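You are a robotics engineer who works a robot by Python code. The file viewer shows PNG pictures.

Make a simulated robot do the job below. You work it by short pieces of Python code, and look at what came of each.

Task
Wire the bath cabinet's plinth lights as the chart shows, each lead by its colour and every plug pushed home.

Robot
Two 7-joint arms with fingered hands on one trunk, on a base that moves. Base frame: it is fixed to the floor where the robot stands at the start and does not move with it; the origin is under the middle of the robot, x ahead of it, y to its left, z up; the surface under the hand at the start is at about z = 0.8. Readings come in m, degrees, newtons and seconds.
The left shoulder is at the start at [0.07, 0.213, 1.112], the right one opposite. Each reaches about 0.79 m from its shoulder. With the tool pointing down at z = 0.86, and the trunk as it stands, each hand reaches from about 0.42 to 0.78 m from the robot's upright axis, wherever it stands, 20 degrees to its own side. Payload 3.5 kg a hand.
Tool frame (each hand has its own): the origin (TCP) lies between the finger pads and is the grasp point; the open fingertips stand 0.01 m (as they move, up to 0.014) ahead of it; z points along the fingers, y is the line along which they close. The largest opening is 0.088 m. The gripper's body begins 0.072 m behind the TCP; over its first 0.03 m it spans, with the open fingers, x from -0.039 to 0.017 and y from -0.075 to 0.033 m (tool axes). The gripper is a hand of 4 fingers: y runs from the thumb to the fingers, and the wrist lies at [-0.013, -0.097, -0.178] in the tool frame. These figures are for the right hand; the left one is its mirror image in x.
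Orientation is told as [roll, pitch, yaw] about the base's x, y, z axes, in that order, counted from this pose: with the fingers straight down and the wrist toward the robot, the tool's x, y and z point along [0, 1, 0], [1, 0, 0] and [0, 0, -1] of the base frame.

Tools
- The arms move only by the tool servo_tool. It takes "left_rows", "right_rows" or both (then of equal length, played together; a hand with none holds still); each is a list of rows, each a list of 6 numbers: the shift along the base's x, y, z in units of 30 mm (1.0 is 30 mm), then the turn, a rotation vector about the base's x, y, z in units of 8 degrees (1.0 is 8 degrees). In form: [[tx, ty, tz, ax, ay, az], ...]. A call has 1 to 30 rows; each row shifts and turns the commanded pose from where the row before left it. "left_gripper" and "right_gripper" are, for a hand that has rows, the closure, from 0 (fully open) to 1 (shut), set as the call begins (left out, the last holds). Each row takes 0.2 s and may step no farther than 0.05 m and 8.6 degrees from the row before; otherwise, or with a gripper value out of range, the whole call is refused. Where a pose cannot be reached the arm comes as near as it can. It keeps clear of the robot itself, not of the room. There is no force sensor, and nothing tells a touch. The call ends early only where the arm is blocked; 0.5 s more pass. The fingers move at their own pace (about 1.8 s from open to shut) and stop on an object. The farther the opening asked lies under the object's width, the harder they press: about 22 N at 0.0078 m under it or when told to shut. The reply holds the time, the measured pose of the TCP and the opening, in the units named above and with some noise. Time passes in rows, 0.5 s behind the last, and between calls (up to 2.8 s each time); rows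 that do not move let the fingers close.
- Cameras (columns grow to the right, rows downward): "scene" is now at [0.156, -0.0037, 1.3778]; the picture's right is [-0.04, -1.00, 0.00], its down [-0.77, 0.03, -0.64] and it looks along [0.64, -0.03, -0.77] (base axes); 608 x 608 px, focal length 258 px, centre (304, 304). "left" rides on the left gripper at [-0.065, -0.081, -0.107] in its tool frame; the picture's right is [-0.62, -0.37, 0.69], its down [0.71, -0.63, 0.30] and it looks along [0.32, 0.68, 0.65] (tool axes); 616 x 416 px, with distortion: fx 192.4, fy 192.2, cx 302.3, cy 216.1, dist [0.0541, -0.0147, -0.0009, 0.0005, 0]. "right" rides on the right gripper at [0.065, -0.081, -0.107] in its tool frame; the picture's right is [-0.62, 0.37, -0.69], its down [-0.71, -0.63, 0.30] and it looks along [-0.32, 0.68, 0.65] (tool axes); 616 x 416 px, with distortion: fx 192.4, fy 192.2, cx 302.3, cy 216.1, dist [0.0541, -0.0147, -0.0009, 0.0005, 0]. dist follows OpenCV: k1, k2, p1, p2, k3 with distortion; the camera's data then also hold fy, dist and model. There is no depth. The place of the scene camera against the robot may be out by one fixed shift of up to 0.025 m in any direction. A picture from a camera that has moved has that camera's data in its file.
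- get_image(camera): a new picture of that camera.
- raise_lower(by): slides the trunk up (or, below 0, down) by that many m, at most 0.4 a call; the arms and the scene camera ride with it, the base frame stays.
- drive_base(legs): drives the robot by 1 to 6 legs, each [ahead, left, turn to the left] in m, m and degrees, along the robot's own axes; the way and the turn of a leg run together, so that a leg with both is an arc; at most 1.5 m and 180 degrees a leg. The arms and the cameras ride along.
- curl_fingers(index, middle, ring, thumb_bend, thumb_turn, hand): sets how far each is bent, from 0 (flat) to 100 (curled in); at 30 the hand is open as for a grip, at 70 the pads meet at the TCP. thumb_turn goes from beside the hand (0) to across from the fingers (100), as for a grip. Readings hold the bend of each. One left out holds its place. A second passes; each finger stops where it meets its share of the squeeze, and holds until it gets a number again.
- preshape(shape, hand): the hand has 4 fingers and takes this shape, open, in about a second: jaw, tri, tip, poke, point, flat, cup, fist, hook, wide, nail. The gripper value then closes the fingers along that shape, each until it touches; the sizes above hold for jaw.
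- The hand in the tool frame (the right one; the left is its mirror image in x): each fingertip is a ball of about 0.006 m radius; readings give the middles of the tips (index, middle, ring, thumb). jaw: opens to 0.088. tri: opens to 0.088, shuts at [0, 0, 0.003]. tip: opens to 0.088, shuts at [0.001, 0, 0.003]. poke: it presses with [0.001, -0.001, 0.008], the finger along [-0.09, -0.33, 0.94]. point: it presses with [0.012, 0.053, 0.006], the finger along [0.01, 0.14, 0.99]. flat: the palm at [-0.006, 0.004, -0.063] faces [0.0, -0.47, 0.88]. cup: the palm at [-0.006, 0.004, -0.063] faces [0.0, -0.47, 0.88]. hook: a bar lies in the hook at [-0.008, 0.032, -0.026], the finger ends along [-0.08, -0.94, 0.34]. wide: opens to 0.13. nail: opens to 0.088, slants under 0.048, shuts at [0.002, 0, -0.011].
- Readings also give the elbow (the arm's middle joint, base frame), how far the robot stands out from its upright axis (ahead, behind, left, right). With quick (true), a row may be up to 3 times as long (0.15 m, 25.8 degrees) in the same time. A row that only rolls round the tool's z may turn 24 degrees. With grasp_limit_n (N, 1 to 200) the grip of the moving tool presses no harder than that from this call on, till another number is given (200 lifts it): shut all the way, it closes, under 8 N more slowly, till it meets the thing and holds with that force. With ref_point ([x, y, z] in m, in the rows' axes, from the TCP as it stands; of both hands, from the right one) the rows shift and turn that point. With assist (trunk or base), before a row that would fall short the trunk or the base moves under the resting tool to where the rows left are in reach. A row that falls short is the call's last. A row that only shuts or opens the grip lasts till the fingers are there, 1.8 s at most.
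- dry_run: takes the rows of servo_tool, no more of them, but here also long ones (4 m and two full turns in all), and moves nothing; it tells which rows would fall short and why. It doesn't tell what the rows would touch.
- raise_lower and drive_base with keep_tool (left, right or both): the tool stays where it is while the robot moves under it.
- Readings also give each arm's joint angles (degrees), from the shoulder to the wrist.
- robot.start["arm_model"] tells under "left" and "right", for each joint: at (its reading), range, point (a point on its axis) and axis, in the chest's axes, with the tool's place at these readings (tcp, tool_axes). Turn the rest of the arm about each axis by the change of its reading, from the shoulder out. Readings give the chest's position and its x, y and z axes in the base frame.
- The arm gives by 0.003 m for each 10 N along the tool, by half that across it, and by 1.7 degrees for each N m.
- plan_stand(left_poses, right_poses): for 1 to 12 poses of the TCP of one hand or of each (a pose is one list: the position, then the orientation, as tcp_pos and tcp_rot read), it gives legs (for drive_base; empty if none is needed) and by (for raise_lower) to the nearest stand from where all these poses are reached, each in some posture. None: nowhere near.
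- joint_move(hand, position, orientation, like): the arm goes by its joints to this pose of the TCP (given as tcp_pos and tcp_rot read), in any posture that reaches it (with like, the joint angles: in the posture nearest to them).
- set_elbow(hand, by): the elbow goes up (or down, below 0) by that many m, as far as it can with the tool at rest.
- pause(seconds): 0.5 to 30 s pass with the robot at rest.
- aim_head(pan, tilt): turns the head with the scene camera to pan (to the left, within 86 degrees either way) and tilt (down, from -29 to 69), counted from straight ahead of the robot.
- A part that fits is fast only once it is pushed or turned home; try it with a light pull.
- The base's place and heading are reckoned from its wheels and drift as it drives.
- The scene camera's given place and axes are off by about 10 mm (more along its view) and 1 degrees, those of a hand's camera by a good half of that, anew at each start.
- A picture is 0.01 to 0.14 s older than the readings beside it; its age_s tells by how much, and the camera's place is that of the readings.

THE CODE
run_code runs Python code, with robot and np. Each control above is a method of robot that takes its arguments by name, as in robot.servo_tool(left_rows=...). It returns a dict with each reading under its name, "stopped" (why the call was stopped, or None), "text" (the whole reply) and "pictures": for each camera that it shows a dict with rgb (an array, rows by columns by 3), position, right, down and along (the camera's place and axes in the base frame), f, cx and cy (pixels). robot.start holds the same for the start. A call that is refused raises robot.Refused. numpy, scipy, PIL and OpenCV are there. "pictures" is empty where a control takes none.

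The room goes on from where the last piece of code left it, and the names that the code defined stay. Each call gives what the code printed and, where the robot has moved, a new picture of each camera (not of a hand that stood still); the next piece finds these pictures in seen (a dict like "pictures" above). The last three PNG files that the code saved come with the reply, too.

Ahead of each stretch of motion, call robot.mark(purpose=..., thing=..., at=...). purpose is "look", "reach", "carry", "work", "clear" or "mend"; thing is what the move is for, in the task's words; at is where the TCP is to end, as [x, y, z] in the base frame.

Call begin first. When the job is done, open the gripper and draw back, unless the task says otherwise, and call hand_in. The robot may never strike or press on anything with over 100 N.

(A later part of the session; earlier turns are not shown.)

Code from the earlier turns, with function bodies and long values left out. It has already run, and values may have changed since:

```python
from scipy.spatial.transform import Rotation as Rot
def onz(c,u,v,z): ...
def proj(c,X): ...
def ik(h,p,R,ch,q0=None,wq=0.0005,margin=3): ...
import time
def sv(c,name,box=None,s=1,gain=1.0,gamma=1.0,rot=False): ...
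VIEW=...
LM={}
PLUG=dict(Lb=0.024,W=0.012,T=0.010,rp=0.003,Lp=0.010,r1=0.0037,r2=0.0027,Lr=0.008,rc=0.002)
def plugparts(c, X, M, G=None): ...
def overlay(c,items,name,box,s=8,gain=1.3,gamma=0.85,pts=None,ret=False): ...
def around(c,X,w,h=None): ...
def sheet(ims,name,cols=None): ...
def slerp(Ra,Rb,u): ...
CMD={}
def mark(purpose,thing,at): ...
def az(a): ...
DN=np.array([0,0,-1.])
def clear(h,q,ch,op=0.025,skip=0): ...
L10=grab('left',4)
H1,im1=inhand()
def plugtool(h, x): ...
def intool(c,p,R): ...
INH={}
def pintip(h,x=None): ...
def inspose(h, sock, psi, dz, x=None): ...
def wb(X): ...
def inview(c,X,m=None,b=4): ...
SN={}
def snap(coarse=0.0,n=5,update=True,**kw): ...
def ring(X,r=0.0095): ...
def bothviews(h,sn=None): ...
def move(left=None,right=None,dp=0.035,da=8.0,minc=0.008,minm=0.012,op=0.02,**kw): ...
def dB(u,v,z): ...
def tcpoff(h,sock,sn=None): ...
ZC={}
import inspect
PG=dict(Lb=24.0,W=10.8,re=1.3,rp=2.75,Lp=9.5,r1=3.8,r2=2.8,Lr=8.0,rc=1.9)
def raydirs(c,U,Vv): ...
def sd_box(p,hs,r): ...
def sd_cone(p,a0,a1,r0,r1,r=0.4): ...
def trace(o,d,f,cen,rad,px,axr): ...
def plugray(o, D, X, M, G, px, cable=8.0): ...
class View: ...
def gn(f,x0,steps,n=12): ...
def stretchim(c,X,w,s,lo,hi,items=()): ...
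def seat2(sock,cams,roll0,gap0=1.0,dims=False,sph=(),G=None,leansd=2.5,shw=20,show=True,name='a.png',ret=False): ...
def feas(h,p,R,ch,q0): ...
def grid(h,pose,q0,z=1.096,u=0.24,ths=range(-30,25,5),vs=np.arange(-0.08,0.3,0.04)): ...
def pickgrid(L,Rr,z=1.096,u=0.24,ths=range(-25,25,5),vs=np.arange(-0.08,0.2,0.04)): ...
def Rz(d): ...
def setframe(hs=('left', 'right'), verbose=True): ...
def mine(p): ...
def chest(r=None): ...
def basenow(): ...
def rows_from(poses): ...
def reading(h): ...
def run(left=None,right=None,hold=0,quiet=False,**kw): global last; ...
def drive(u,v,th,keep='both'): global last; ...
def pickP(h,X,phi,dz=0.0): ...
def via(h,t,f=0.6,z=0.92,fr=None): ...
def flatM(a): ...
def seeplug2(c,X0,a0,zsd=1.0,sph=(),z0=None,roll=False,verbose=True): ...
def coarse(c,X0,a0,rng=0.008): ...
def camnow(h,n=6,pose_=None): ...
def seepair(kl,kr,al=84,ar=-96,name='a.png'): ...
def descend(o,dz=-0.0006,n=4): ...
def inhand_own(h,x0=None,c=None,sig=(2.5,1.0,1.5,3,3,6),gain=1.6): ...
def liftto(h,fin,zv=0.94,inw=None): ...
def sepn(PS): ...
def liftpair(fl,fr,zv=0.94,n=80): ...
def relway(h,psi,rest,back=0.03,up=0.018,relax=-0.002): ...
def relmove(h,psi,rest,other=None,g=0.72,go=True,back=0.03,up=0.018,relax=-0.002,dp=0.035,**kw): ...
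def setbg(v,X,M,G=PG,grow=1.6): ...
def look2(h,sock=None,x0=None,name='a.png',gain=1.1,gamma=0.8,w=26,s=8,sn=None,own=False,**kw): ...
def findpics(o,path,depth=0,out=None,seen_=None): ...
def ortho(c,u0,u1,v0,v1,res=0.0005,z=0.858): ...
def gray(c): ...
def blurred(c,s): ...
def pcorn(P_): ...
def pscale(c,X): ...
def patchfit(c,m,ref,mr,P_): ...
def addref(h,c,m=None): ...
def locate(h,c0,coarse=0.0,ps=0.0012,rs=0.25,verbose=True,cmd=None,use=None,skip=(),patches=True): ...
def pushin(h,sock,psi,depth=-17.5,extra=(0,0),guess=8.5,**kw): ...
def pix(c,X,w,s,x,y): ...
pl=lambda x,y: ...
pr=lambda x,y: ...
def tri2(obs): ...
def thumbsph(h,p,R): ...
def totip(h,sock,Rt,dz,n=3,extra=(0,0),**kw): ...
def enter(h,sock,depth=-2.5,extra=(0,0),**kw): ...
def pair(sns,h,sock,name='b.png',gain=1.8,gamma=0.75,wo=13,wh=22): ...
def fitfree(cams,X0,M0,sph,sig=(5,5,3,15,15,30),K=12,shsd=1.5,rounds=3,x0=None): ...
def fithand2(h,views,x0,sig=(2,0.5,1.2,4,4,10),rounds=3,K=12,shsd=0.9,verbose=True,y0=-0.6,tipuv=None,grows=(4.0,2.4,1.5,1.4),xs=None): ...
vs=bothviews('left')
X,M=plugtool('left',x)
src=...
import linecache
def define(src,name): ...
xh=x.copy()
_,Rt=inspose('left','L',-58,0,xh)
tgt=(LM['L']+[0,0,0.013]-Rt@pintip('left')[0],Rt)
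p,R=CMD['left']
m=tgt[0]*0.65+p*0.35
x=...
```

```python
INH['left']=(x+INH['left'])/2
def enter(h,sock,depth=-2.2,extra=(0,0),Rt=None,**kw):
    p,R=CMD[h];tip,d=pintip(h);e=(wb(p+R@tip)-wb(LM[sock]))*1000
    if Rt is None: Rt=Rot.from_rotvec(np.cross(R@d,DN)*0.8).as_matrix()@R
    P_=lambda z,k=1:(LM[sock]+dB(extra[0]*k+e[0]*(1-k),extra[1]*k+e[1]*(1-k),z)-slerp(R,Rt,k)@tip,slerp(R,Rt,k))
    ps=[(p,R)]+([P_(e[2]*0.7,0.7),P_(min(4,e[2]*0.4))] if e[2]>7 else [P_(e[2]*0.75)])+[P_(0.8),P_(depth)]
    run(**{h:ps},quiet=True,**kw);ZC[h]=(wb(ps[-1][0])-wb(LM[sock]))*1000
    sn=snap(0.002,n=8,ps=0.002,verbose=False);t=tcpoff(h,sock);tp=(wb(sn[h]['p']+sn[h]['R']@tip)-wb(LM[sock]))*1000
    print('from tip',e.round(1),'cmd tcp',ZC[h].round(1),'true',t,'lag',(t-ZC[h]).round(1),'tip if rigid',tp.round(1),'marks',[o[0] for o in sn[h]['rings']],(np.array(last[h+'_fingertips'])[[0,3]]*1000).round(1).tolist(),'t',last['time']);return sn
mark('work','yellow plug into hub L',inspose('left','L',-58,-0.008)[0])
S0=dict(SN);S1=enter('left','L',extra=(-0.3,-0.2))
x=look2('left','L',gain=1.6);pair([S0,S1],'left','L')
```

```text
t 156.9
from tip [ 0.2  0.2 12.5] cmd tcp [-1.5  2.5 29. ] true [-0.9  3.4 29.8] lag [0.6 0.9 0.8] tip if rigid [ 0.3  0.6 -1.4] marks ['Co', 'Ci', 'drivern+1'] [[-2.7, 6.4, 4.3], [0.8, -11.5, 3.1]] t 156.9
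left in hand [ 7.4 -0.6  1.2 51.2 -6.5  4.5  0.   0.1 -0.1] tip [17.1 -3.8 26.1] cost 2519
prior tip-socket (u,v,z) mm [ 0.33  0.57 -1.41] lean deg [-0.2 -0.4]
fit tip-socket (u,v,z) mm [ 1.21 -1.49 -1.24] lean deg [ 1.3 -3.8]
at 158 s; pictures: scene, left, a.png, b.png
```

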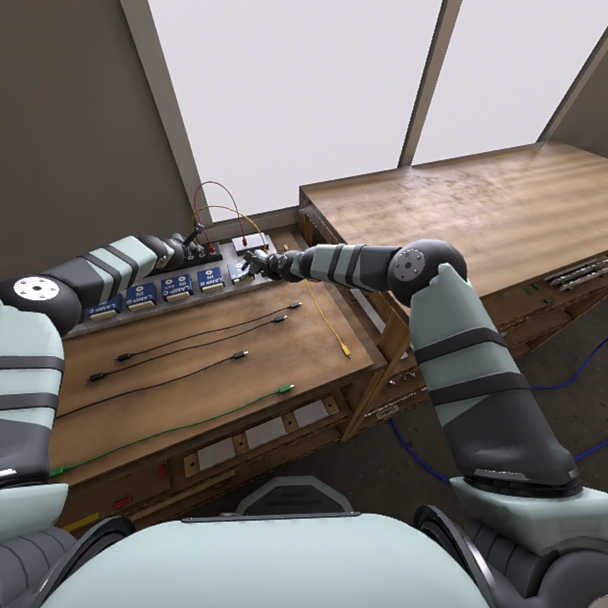

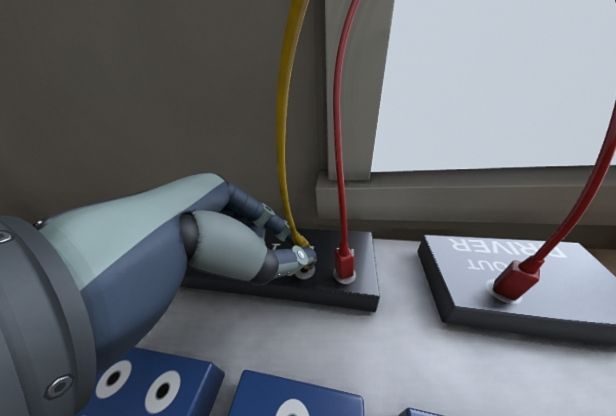

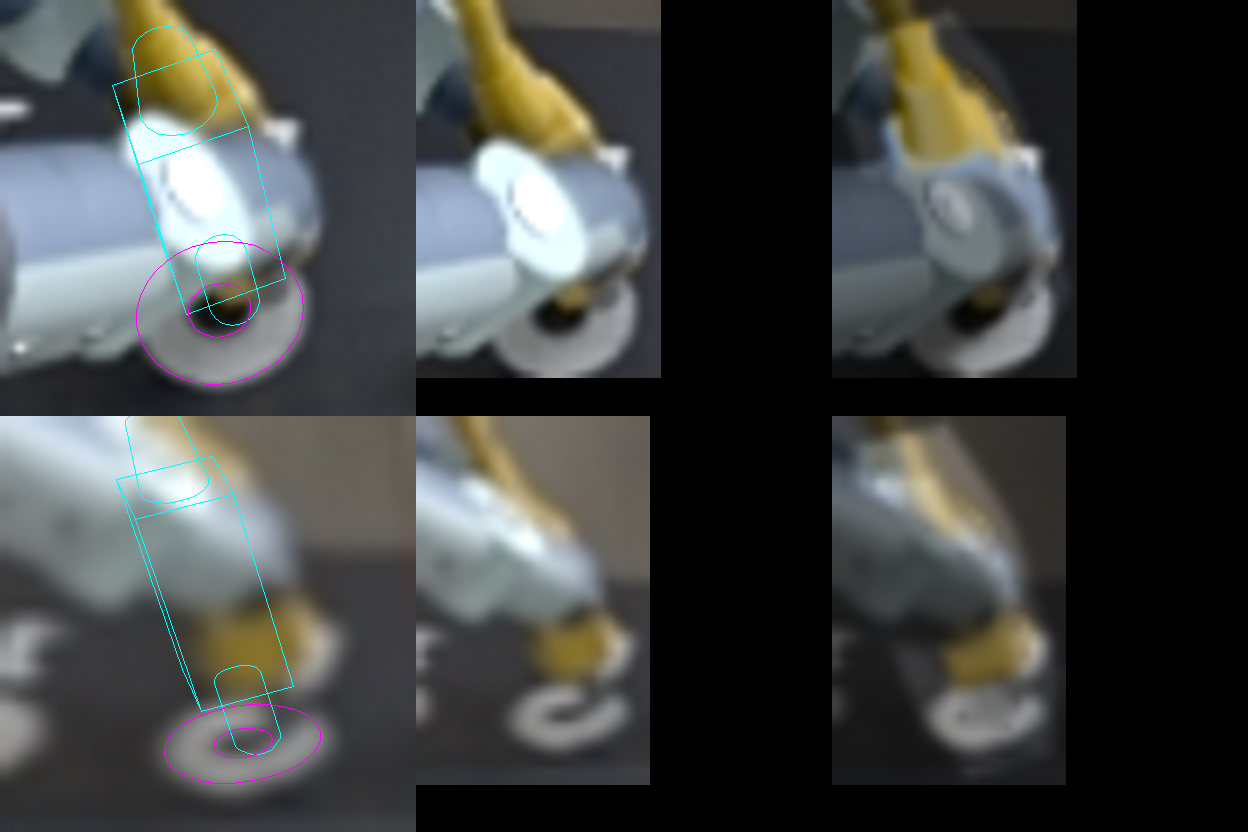

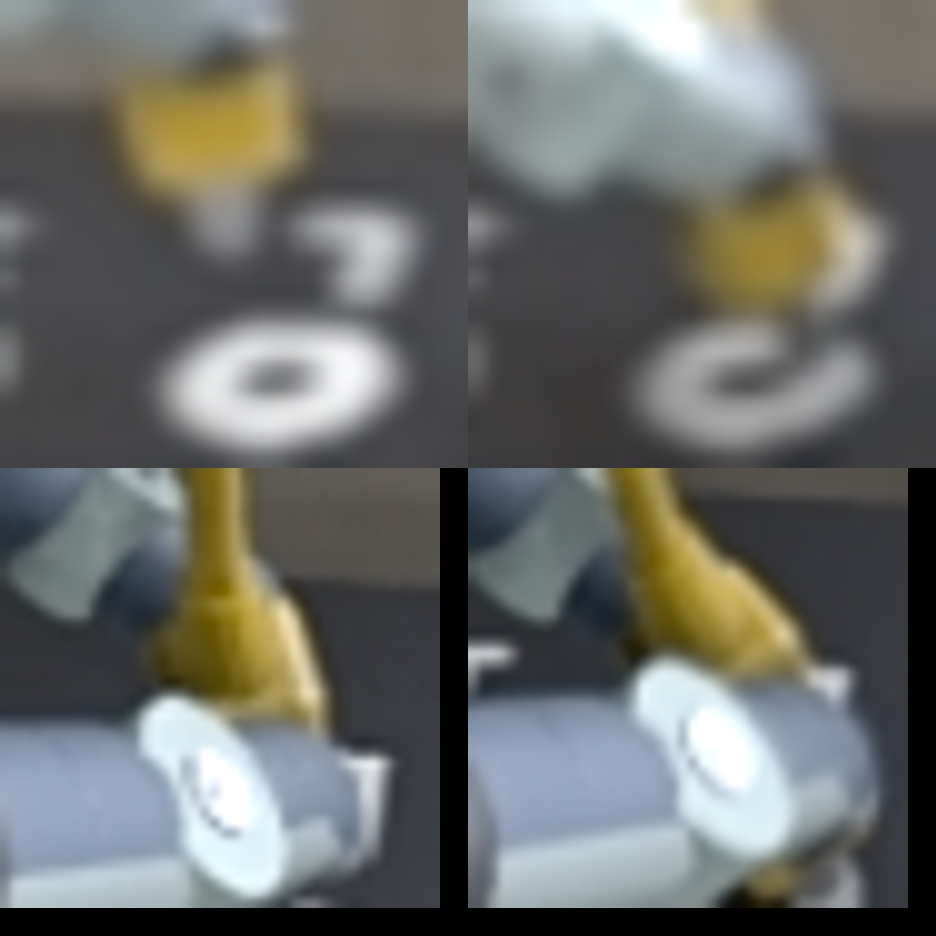

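```python
for a0 in(58,64):
    x=look2('left','L',x0=[7,-0.6,1.5,a0,-4,0],sig=(2,0.6,1.5,8,8,10),gain=1.6,rounds=4)
vs=bothviews('left');p,R=CMD['left']
sheet([overlay(SN['left']['c'],[],'',around(SN['left']['c'],LM['L']+[0,0,0.006],20),22,gain=2.2,gamma=0.8,ret=True),overlay(SN['right']['c'],[],'',around(SN['right']['c'],LM['L']+[0,0,0.008],11),40,gain=2.2,gamma=0.8,ret=True)],'b.png')
```

```text
left in hand [ 7.1 -0.5  2.8 58.7 -4.4 -2.6  0.  -0.   0.1] tip [12.4 -2.7 28.8] cost 2362
prior tip-socket (u,v,z) mm [ 0.33  0.57 -1.41] lean deg [-0.2 -0.4]
fit tip-socket (u,v,z) mm [ 4.85 -5.39  0.04] lean deg [ 7.  -9.1]
left in hand [ 7.  -0.5  2.9 59.3 -4.  -1.5 -0.  -0.   0.1] tip [12.  -2.5 29. ] cost 2427
prior tip-socket (u,v,z) mm [ 0.33  0.57 -1.41] lean deg [-0.2 -0.4]
fit tip-socket (u,v,z) mm [ 5.22 -5.64  0.28] lean deg [ 7.6 -9.4]
at 158 s; pictures: a.png, b.png
```

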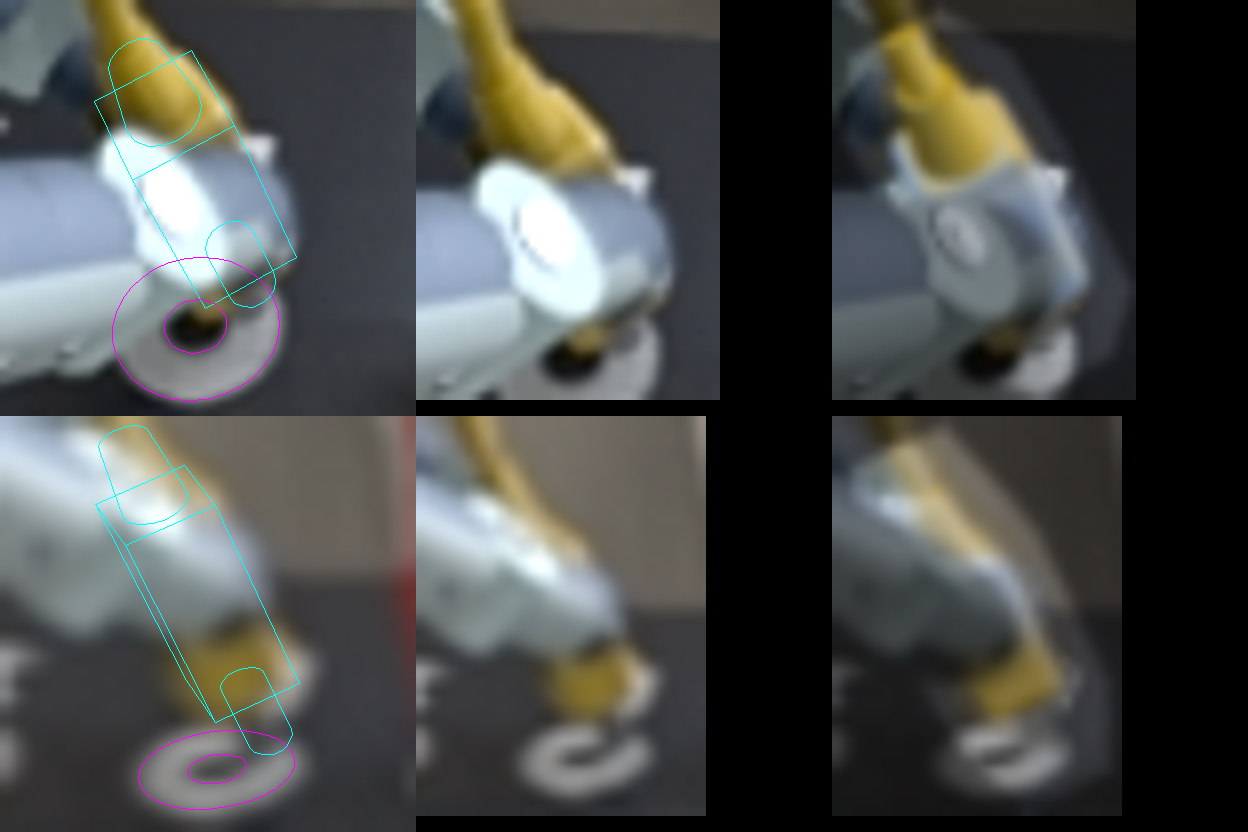

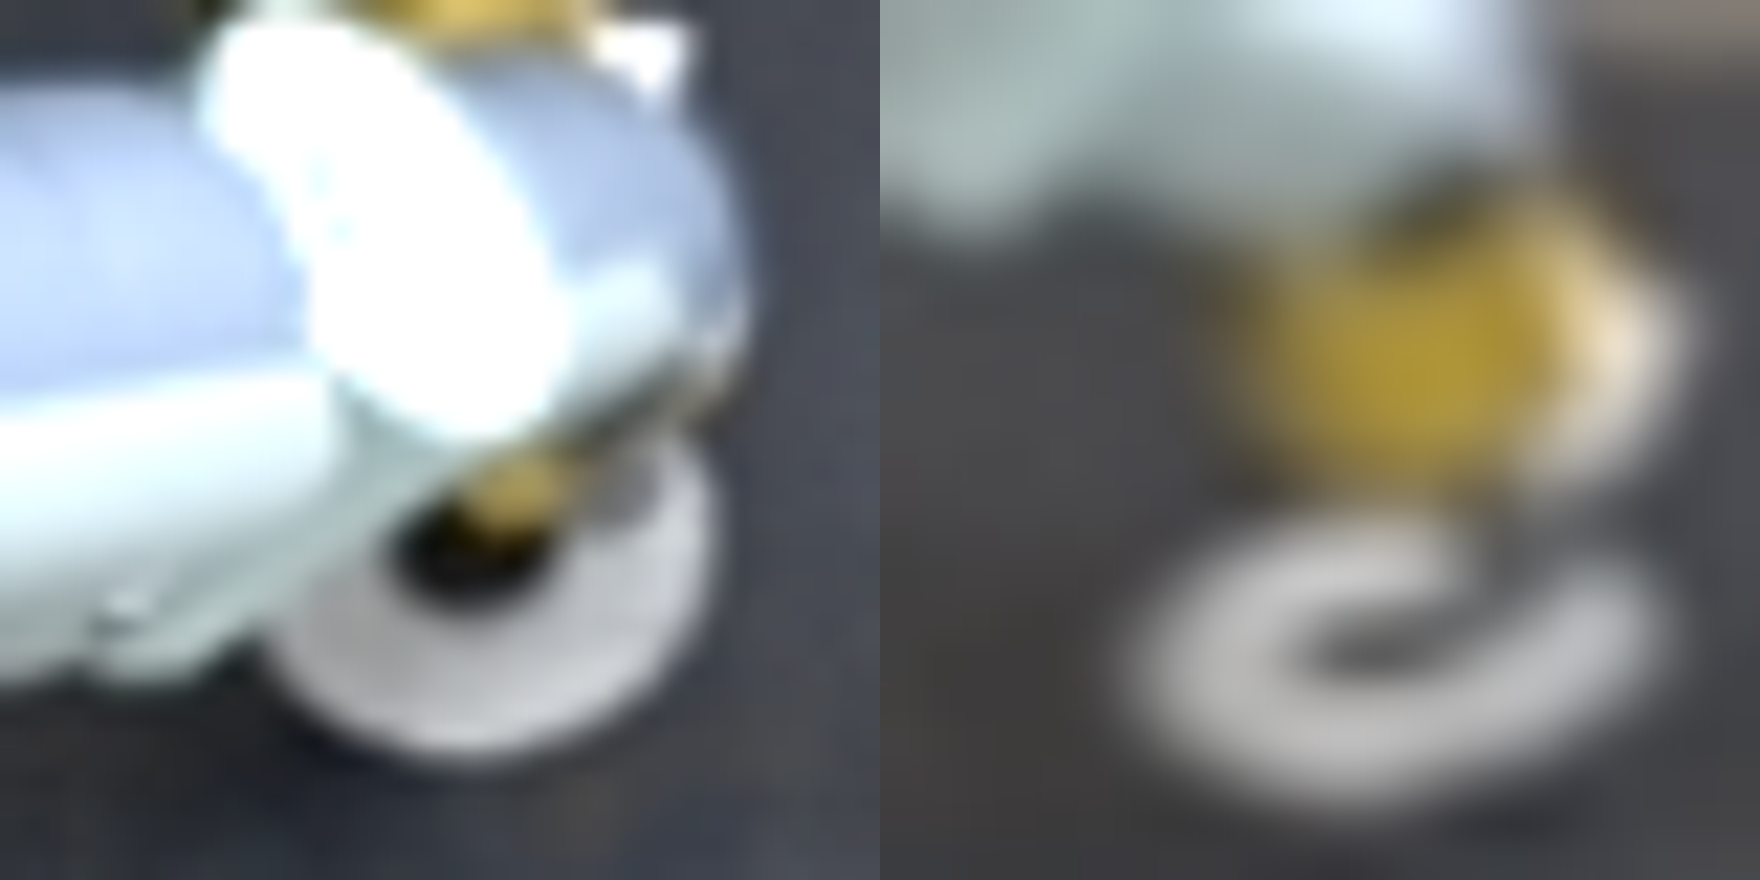

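```python
cl,cr=SN['left']['c'],SN['right']['c']
a=pix(cl,LM['L']+[0,0,0.006],20,22,612,488);b=pix(cr,LM['L']+[0,0,0.008],11,40,1520-880,555)
X_,e=tri2([(cl,a),(cr,b)]);print('tri',((wb(X_)-wb(LM['L']))*1000).round(1),e)
for z in(0.0015,0.0025,0.0035):
    print(z,[((wb(onz(c,*uv,0.858+z))-wb(LM['L']))*1000).round(1) for c,uv in((cl,a),(cr,b))])
p,R=CMD['left'];Xi,Mi=plugtool('left',x);print('fit sphere centre',((wb(p+R@(Xi+Mi[:,0]*0.0196))-wb(LM['L']))*1000).round(1))
# hover picture, free y
for y0 in(-0.6,1.2):
    xx=look2('left','L',sn=S0,x0=INH['left'],y0=y0,sig=(3,0.6,1.2,4,4,10),name='a.png',gain=1.5)
c=S0['left']['c'];X0_,M0_=plugtool('left',xx);v=intool(c,S0['left']['p'],S0['left']['R'])
sheet([overlay(v,[],'',around(v,X0_+M0_[:,0]*0.02,14),28,gain=1.8,ret=True),overlay(v,[plugparts(v,X0_,M0_,dict(PLUG,rp=0.0024))],'',around(v,X0_+M0_[:,0]*0.02,14),28,gain=1.8,ret=True)],'b.png')
```

```text
tri [ 0.5 -5.8  3.9] [0.0, 0.0]
0.0015 [array([ 2.2, -5.4,  1.5]), array([ 4.7, -4.3,  1.5])]
0.0025 [array([ 1.5, -5.5,  2.5]), array([ 3. , -4.9,  2.5])]
0.0035 [array([ 0.8, -5.7,  3.5]), array([ 1.3, -5.5,  3.5])]
fit sphere centre [ 5.  -5.3  2.1]
left in hand [ 8.1 -0.5  0.7 47.1 -5.5  8.1  0.  -0.1  0. ] tip [19.5 -3.4 25.1] cost 964
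prior tip-socket (u,v,z) mm [ 0.24  0.19 12.46] lean deg [-1.1 -0.6]
fit tip-socket (u,v,z) mm [ 0.24  0.56 11.78] lean deg [-0.9 -0.1]
left in hand [ 9.1  1.2  0.9 46.8 -5.   7.8  0.  -0.1 -0. ] tip [20.2 -1.5 25.8] cost 892
prior tip-socket (u,v,z) mm [ 0.24  0.19 12.46] lean deg [-1.1 -0.6]
fit tip-socket (u,v,z) mm [ 1.89  1.61 10.92] lean deg [-0.6  0.5]
at 158 s; pictures: a.png, b.png
```

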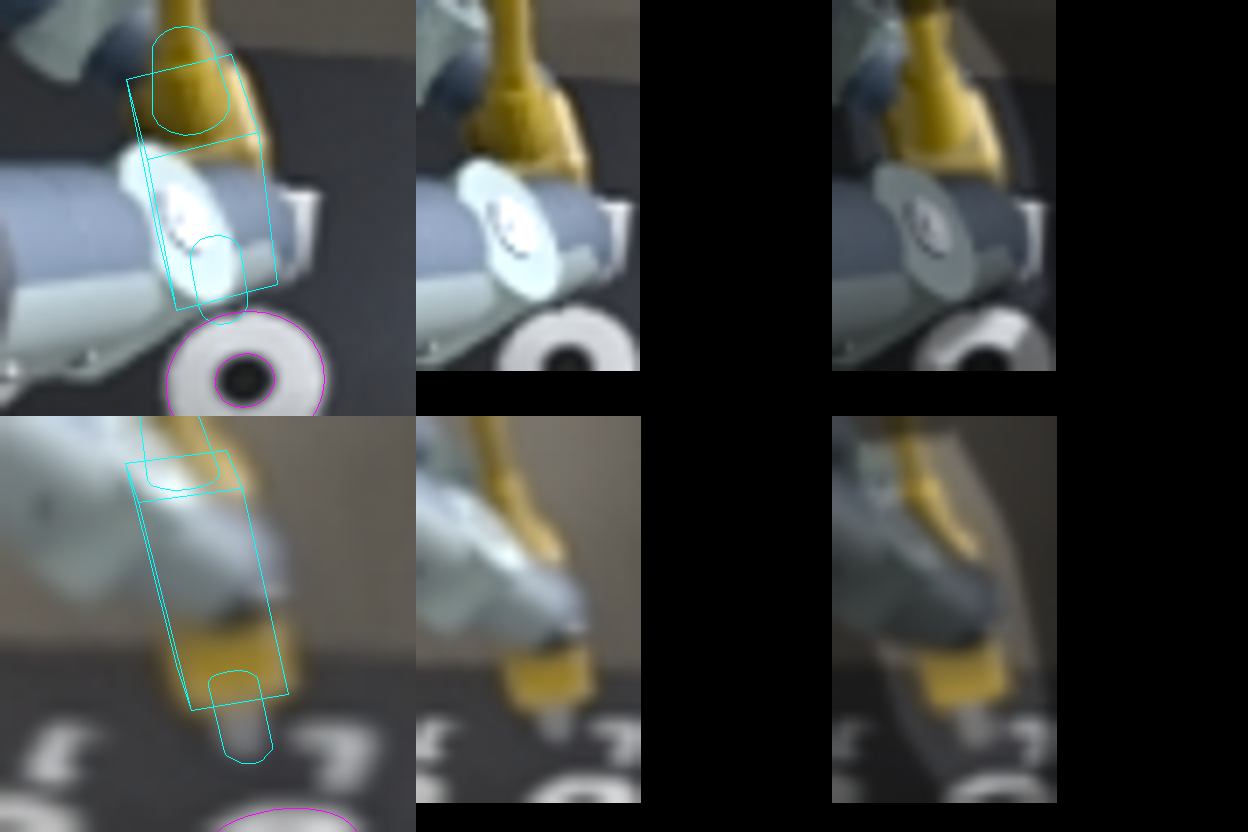

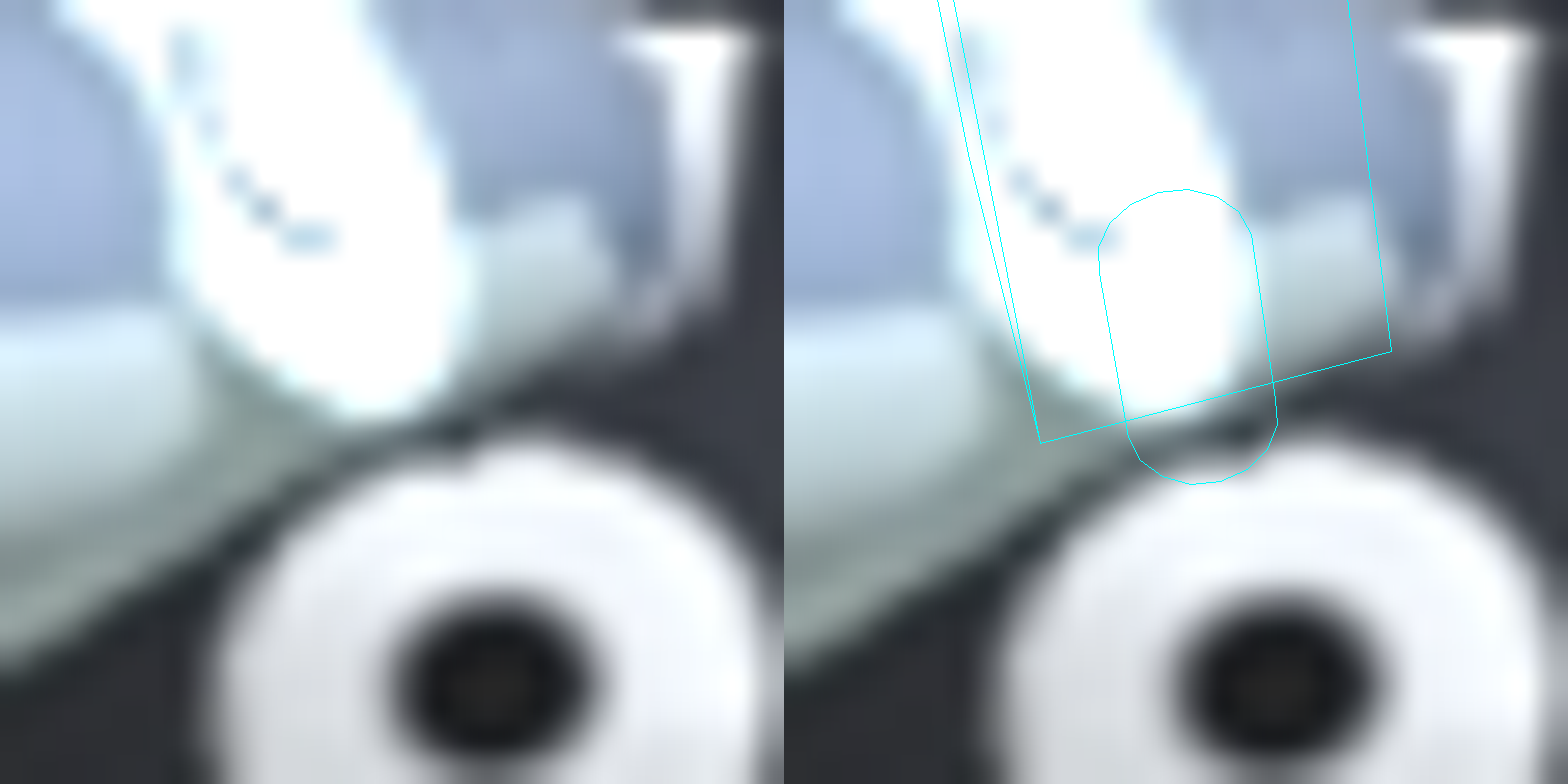

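```python
Y0={'left':1.1,'right':-0.2}
x=look2('left','L',x0=[8.5,1.1,2.5,58,-8,0],y0=1.1,sig=(2,0.7,1.5,8,8,10),gain=1.6,rounds=4,tipuv=[np.array(a)+[0.2,0.4],np.array(b)+[0.2,0.3]])
INH['left']=x;xh=x.copy();xh[4]=x[4]*0.8
_,Rt=inspose('left','L',-58,0,xh);tip=pintip('left')[0]
q,e,ea=ik('left',LM['L']+[0,0,-0.017]-Rt@tip,Rt,chest(),last['left_joint angles'],wq=0.002);print(q.round(),e,clear('left',q,chest(),skip=2),np.degrees(Rot.from_matrix(Rt@CMD['left'][1].T).magnitude()))
```

```text
left in hand [  7.6   1.1   2.4  57.3 -13.3  -2.4  -0.   -0.2  -0.6] tip [13.3 -5.6 28.2] cost 2512
prior tip-socket (u,v,z) mm [ 0.33  0.57 -1.41] lean deg [-0.2 -0.4]
fit tip-socket (u,v,z) mm [ 1.78 -6.   -0.34] lean deg [ -1.5 -12.3]
[97. 19. 47. 45. 29. 13.  5.] 3.32315180094878e-06 (0.015, 'mods', 7) 11.145232372187934
at 158 s; pictures: a.png
```

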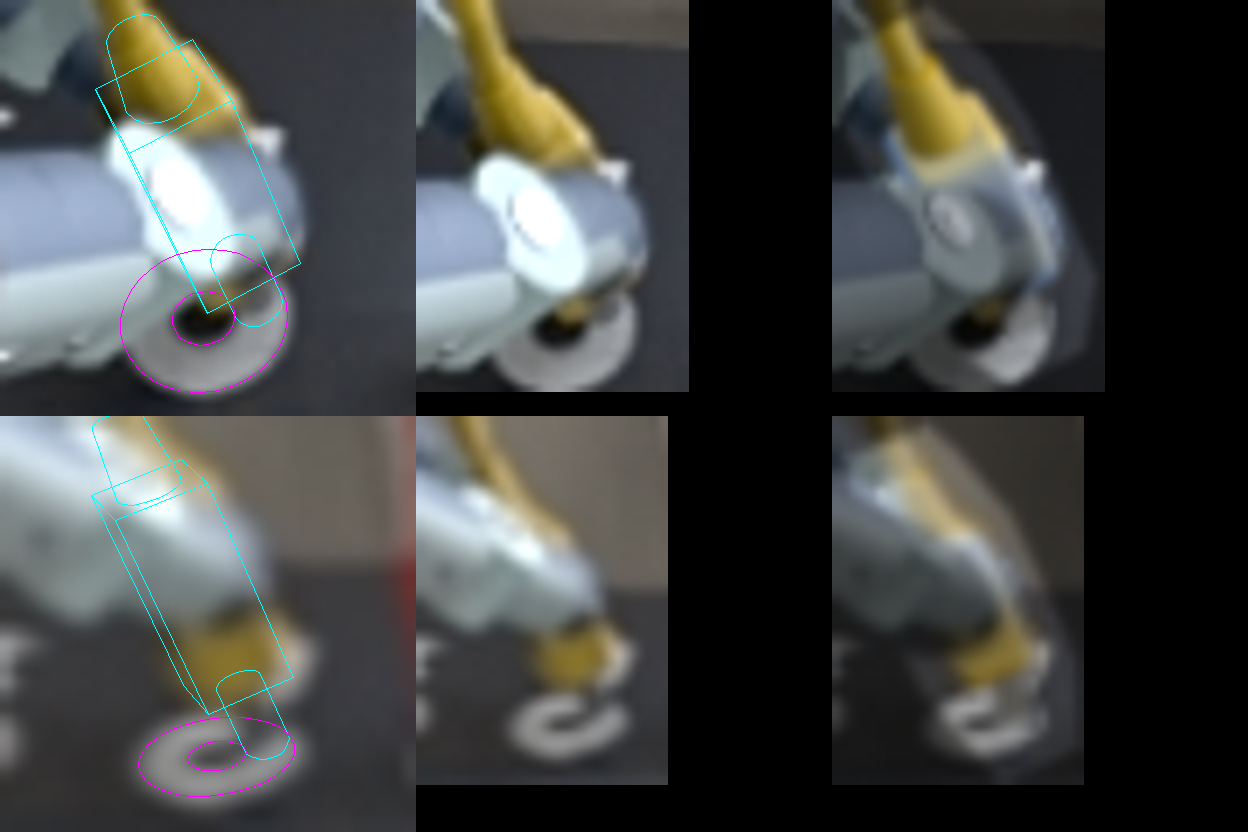

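```python
ims=[]
for nm,c0,h in(('H1l',H1['left'],'left'),('L9',VIEW['L9'][0],'left'),('R9',VIEW['R9'][0],'right'),('L10',L10,'left')):
    c=c0
    for k in('aL','bL','cL','yL','redL','aR','bR','cR','yR','redR'):
        ok,uv=inview(c,LM[k],None,25);d=LM[k]-c['position']
        if ok[0] and np.linalg.norm(d)<0.2: print(nm,k,uv.round(),np.linalg.norm(d).round(3),(d/np.linalg.norm(d)@az(84 if k[-1]=='L' else -96)).round(2))
sv(VIEW['L9'][0],'a.png',s=2,gain=1.4);sv(VIEW['R9'][0],'b.png',s=2,gain=1.4)
```

```text
H1l redL [[313. 255.]] 0.156 0.83
L9 redL [[371. 235.]] 0.174 0.7
R9 redR [[253. 238.]] 0.168 0.73
L10 redL [[314. 256.]] 0.155 0.83
at 158 s; pictures: a.png, b.png
```

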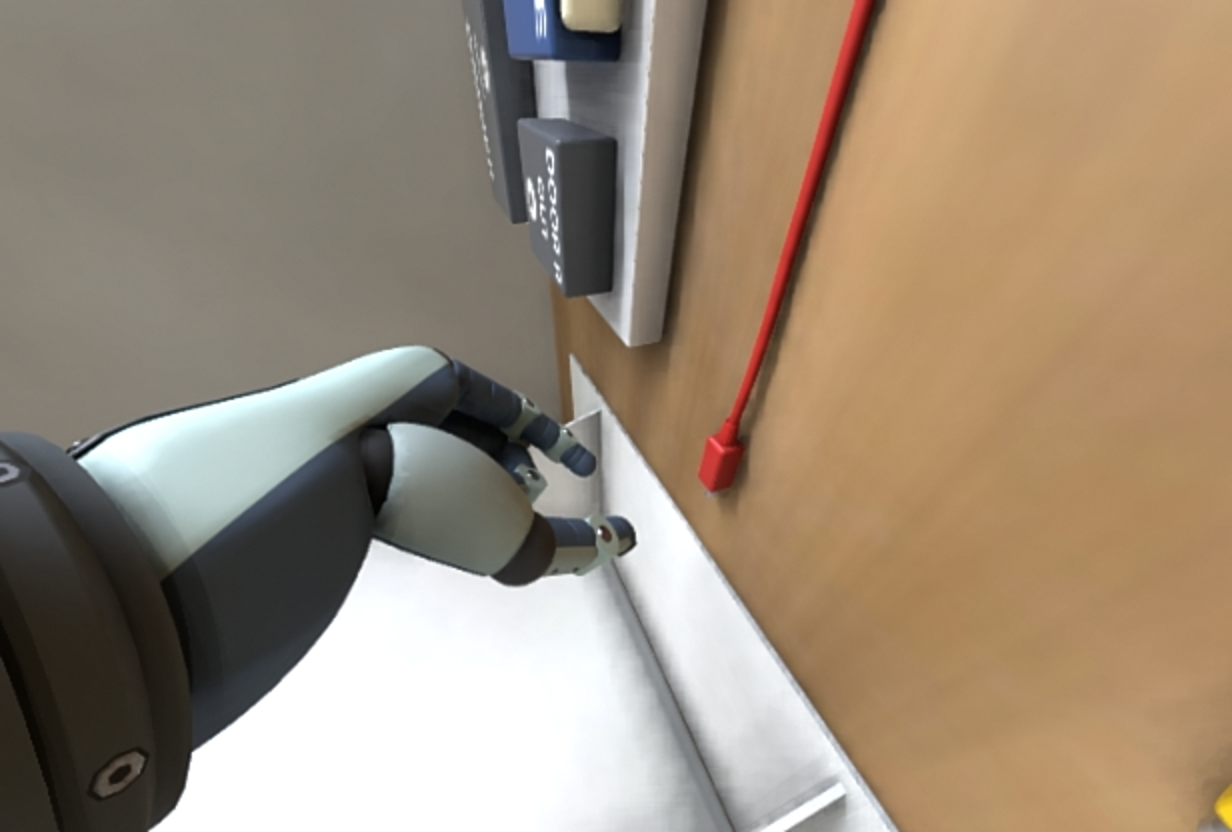

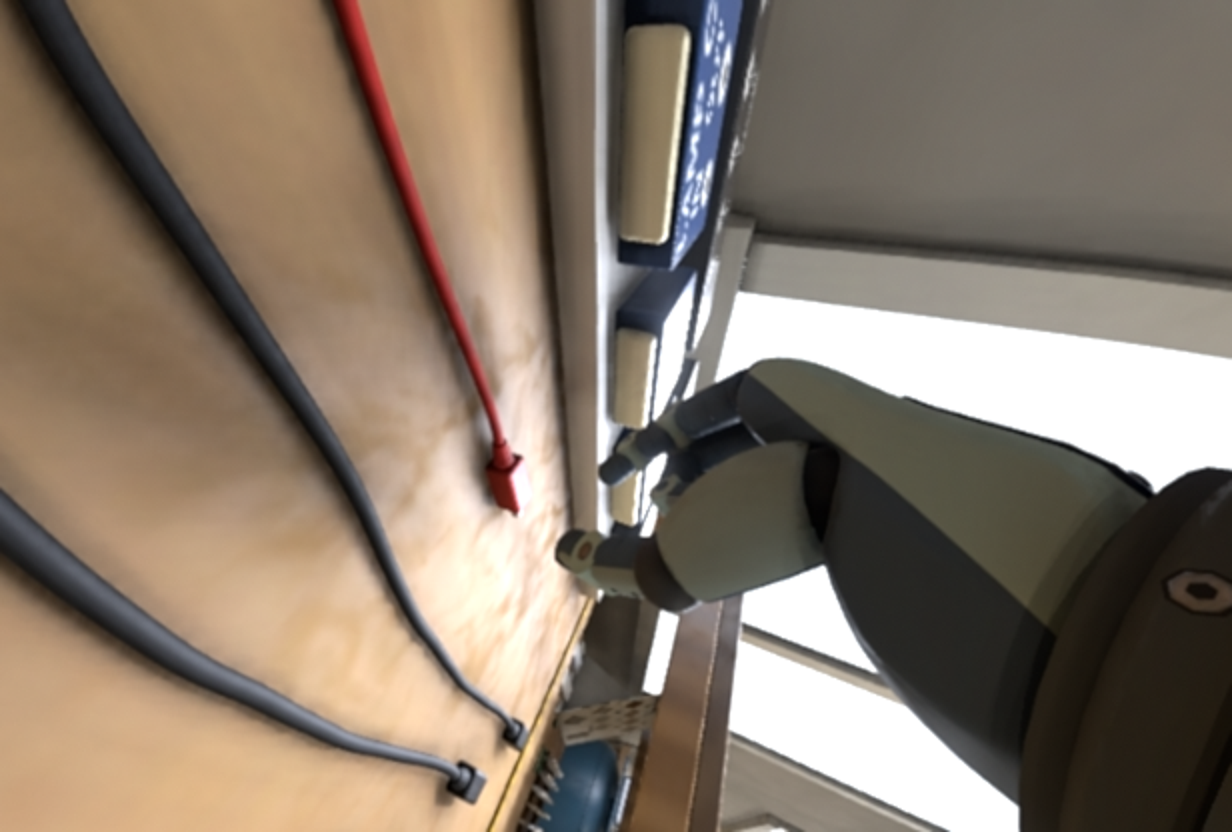

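```python
src=inspect.getsource(plugray).replace("G['rp'],G['rp'],1.0)","G['rp'],G['rp'],2.2)").replace("sd_cone(p,h-0.5,h+G['Lp']","sd_cone(p,h-3.0,h+G['Lp']");define(src,'plugray')
src=inspect.getsource(plugparts).replace("f0+a*(G['Lp']-0.001)+circ*G['rp'],f0+a*G['Lp']+circ*(G['rp']-0.001)","*[f0+a*(G['Lp']-G['rp']*(1-np.sin(t)))+circ*G['rp']*np.cos(t) for t in(0,.5,1.,1.5)]");define(src,'plugparts');PLUG['rp']=0.0024
define(inspect.getsource(fithand2).replace('0.0196','0.0191'),'fithand2')
INH['left']=np.array([7.9,1.1,2.4,57.5,-10.5,-2.4]);x=INH['left'];xh=x.copy();xh[4]=-8.5
_,Rt=inspose('left','L',-58,0,xh);tip=pintip('left')[0];p,R=CMD['left'];a0=p+R@tip;print((wb(a0)-wb(LM['L']))*1000)
b0=LM['L']+[0,0,0.0025];ps=[(p,R),(p+[0,0,0.002],R)]
for k in(0.35,0.75,1):
    Rk=slerp(R,Rt,k);t_=a0+(b0-a0)*k;t_[2]=b0[2];ps.append((t_-Rk@tip,Rk))
mark('mend','yellow plug for hub L',ps[-1][0]);run(left=ps)
sn=snap(0.003,n=10);x=look2('left','L',y0=1.1,sig=(2,0.7,1.5,5,6,10),gain=1.6,rounds=4)
def tipview(h,sock,x=None,name='b.png',gain=2.0):
    p,R=SN[h]['p'],SN[h]['R'];X,M=plugtool(h,INH[h] if x is None else x);X=p+R@X;M=R@M;ims=[];o='left' if h=='right' else 'right'
    for k in(h,o):
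        c=SN[k]['c'];w=int(np.clip(2.2/np.linalg.norm(c['position']-LM[sock]),8,16));s=int(300/w);b=around(c,LM[sock]+[0,0,0.003],w)
        ims+=[overlay(c,[],'',b,s,gain=gain,gamma=0.8,ret=True),overlay(c,[plugparts(c,X,M),proj(c,ring(LM[sock],0.003)),proj(c,ring(LM[sock],0.0091)),proj(c,np.array([LM[sock],LM[sock]+[0,0,0.01]]))],'',b,s,gain=gain,gamma=0.8,ret=True)]
    sheet(ims,name,2)
tipview('left','L',x)
```

```text
[ 3.0759 -5.4168 -0.7253]
left cmd B [ 1.0672 -0.0321  0.8922] read-cmd [-0.3  0.9 -2.1] rot [0.3 0.2 0. ] tips [[-3.2, 7.9, 3.7], [0.9, -11.1, 2.1]] q [101, 19, 47, 46, 33, 11, 6]
right cmd B [ 0.8926 -0.1344  0.9003] read-cmd [-0.   0.1 -1.1] rot [-0.  -0.   0.1] tips [[-0.1, 18.5, 2.7], [0.6, -19.6, 2.7]] q [107, -1, 40, 67, -1, 3, 15]
t 159.8
left loc d [-0.1 -0.1  0.2] [0.25 0.04 0.01] sd [0.19 0.27 0.32] Co Ci B L drivern+1 rms 0.1
right loc d [ 0.2 -0.  -0.2] [ 0.    0.01 -0.01] sd [0.21 0.11 0.21] D Co Ci B A DIMMER R DIM h4 h3 h2 h1 dt cot cit bt dimmert h4t h2t h1t bn-1 bn+1 cin-1 cin+1 dn-1 dn+1 drivern-1 rms 0.16
left in hand [  9.3   1.1   1.7  57.9 -10.6   7.2  -0.   -0.    0. ] tip [14.6 -4.6 29.6] cost 1680
prior tip-socket (u,v,z) mm [-0.18  0.05  2.66] lean deg [-1.8 -0.7]
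fit tip-socket (u,v,z) mm [-0.51  0.41  1.29] lean deg [-1.7 -1.1]
at 160 s; pictures: scene, left, a.png, b.png
```

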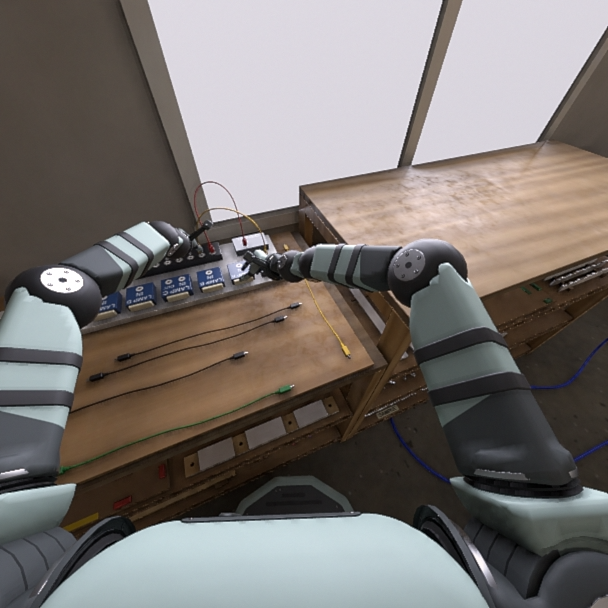

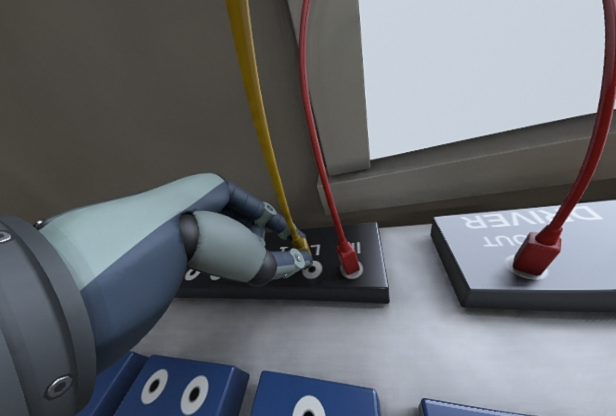

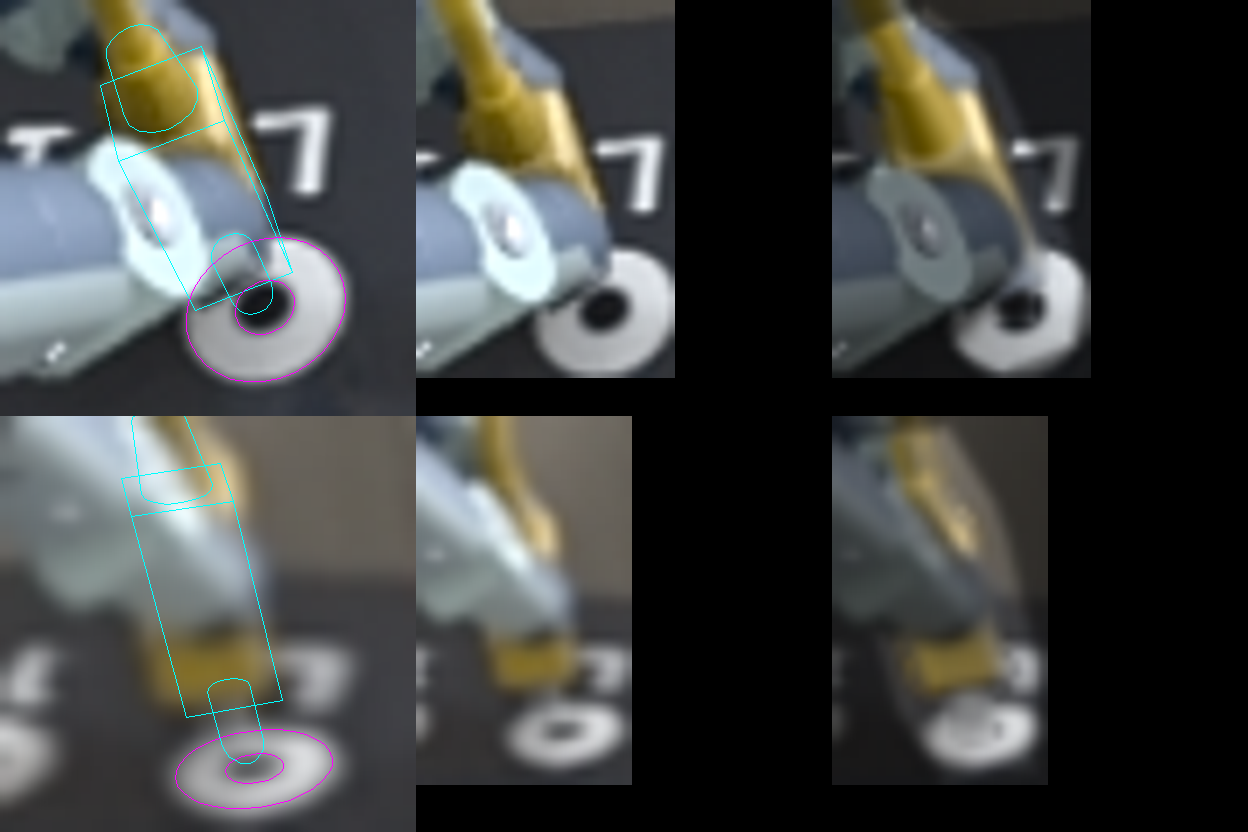

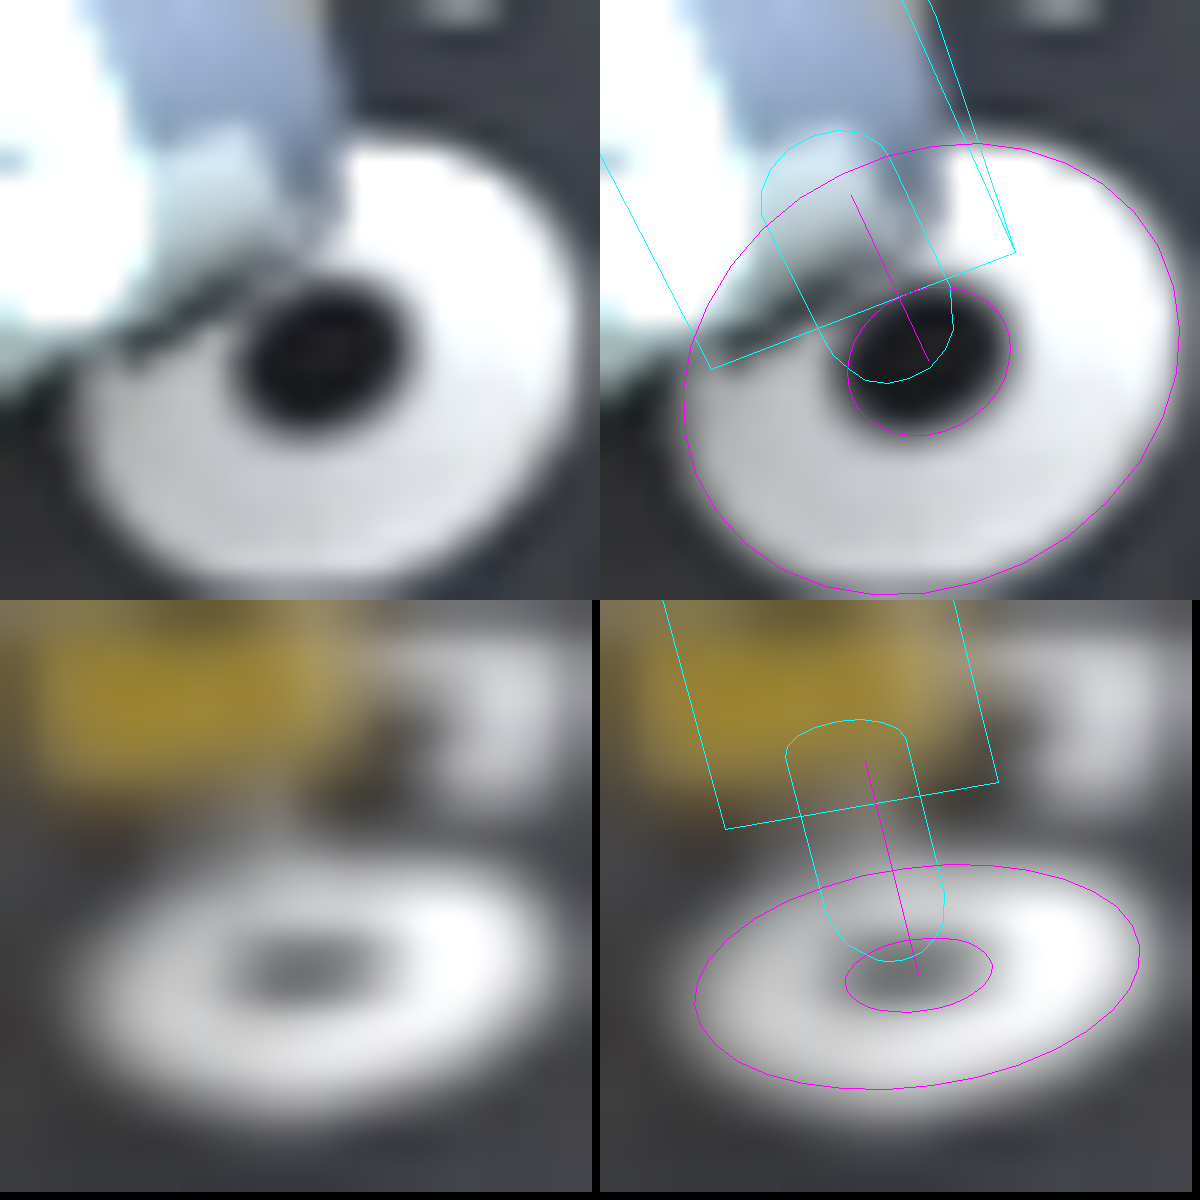

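```python
S2=dict(SN);ims=[]
for sn in(S0,S1,S2):
    c=sn['left']['c'];ims.append(overlay(c,[],'',(280,222,324,278),13,gain=1.7,gamma=0.8,ret=True))
for sn in(S0,S1,S2):
    c=sn['right']['c'];ims.append(overlay(c,[],'',around(c,sn['left']['p']+[0,0,-0.01],13,17),21,gain=1.7,gamma=0.8,ret=True))
sheet(ims,'a.png',3)
```

```text
at 160 s; pictures: a.png
```

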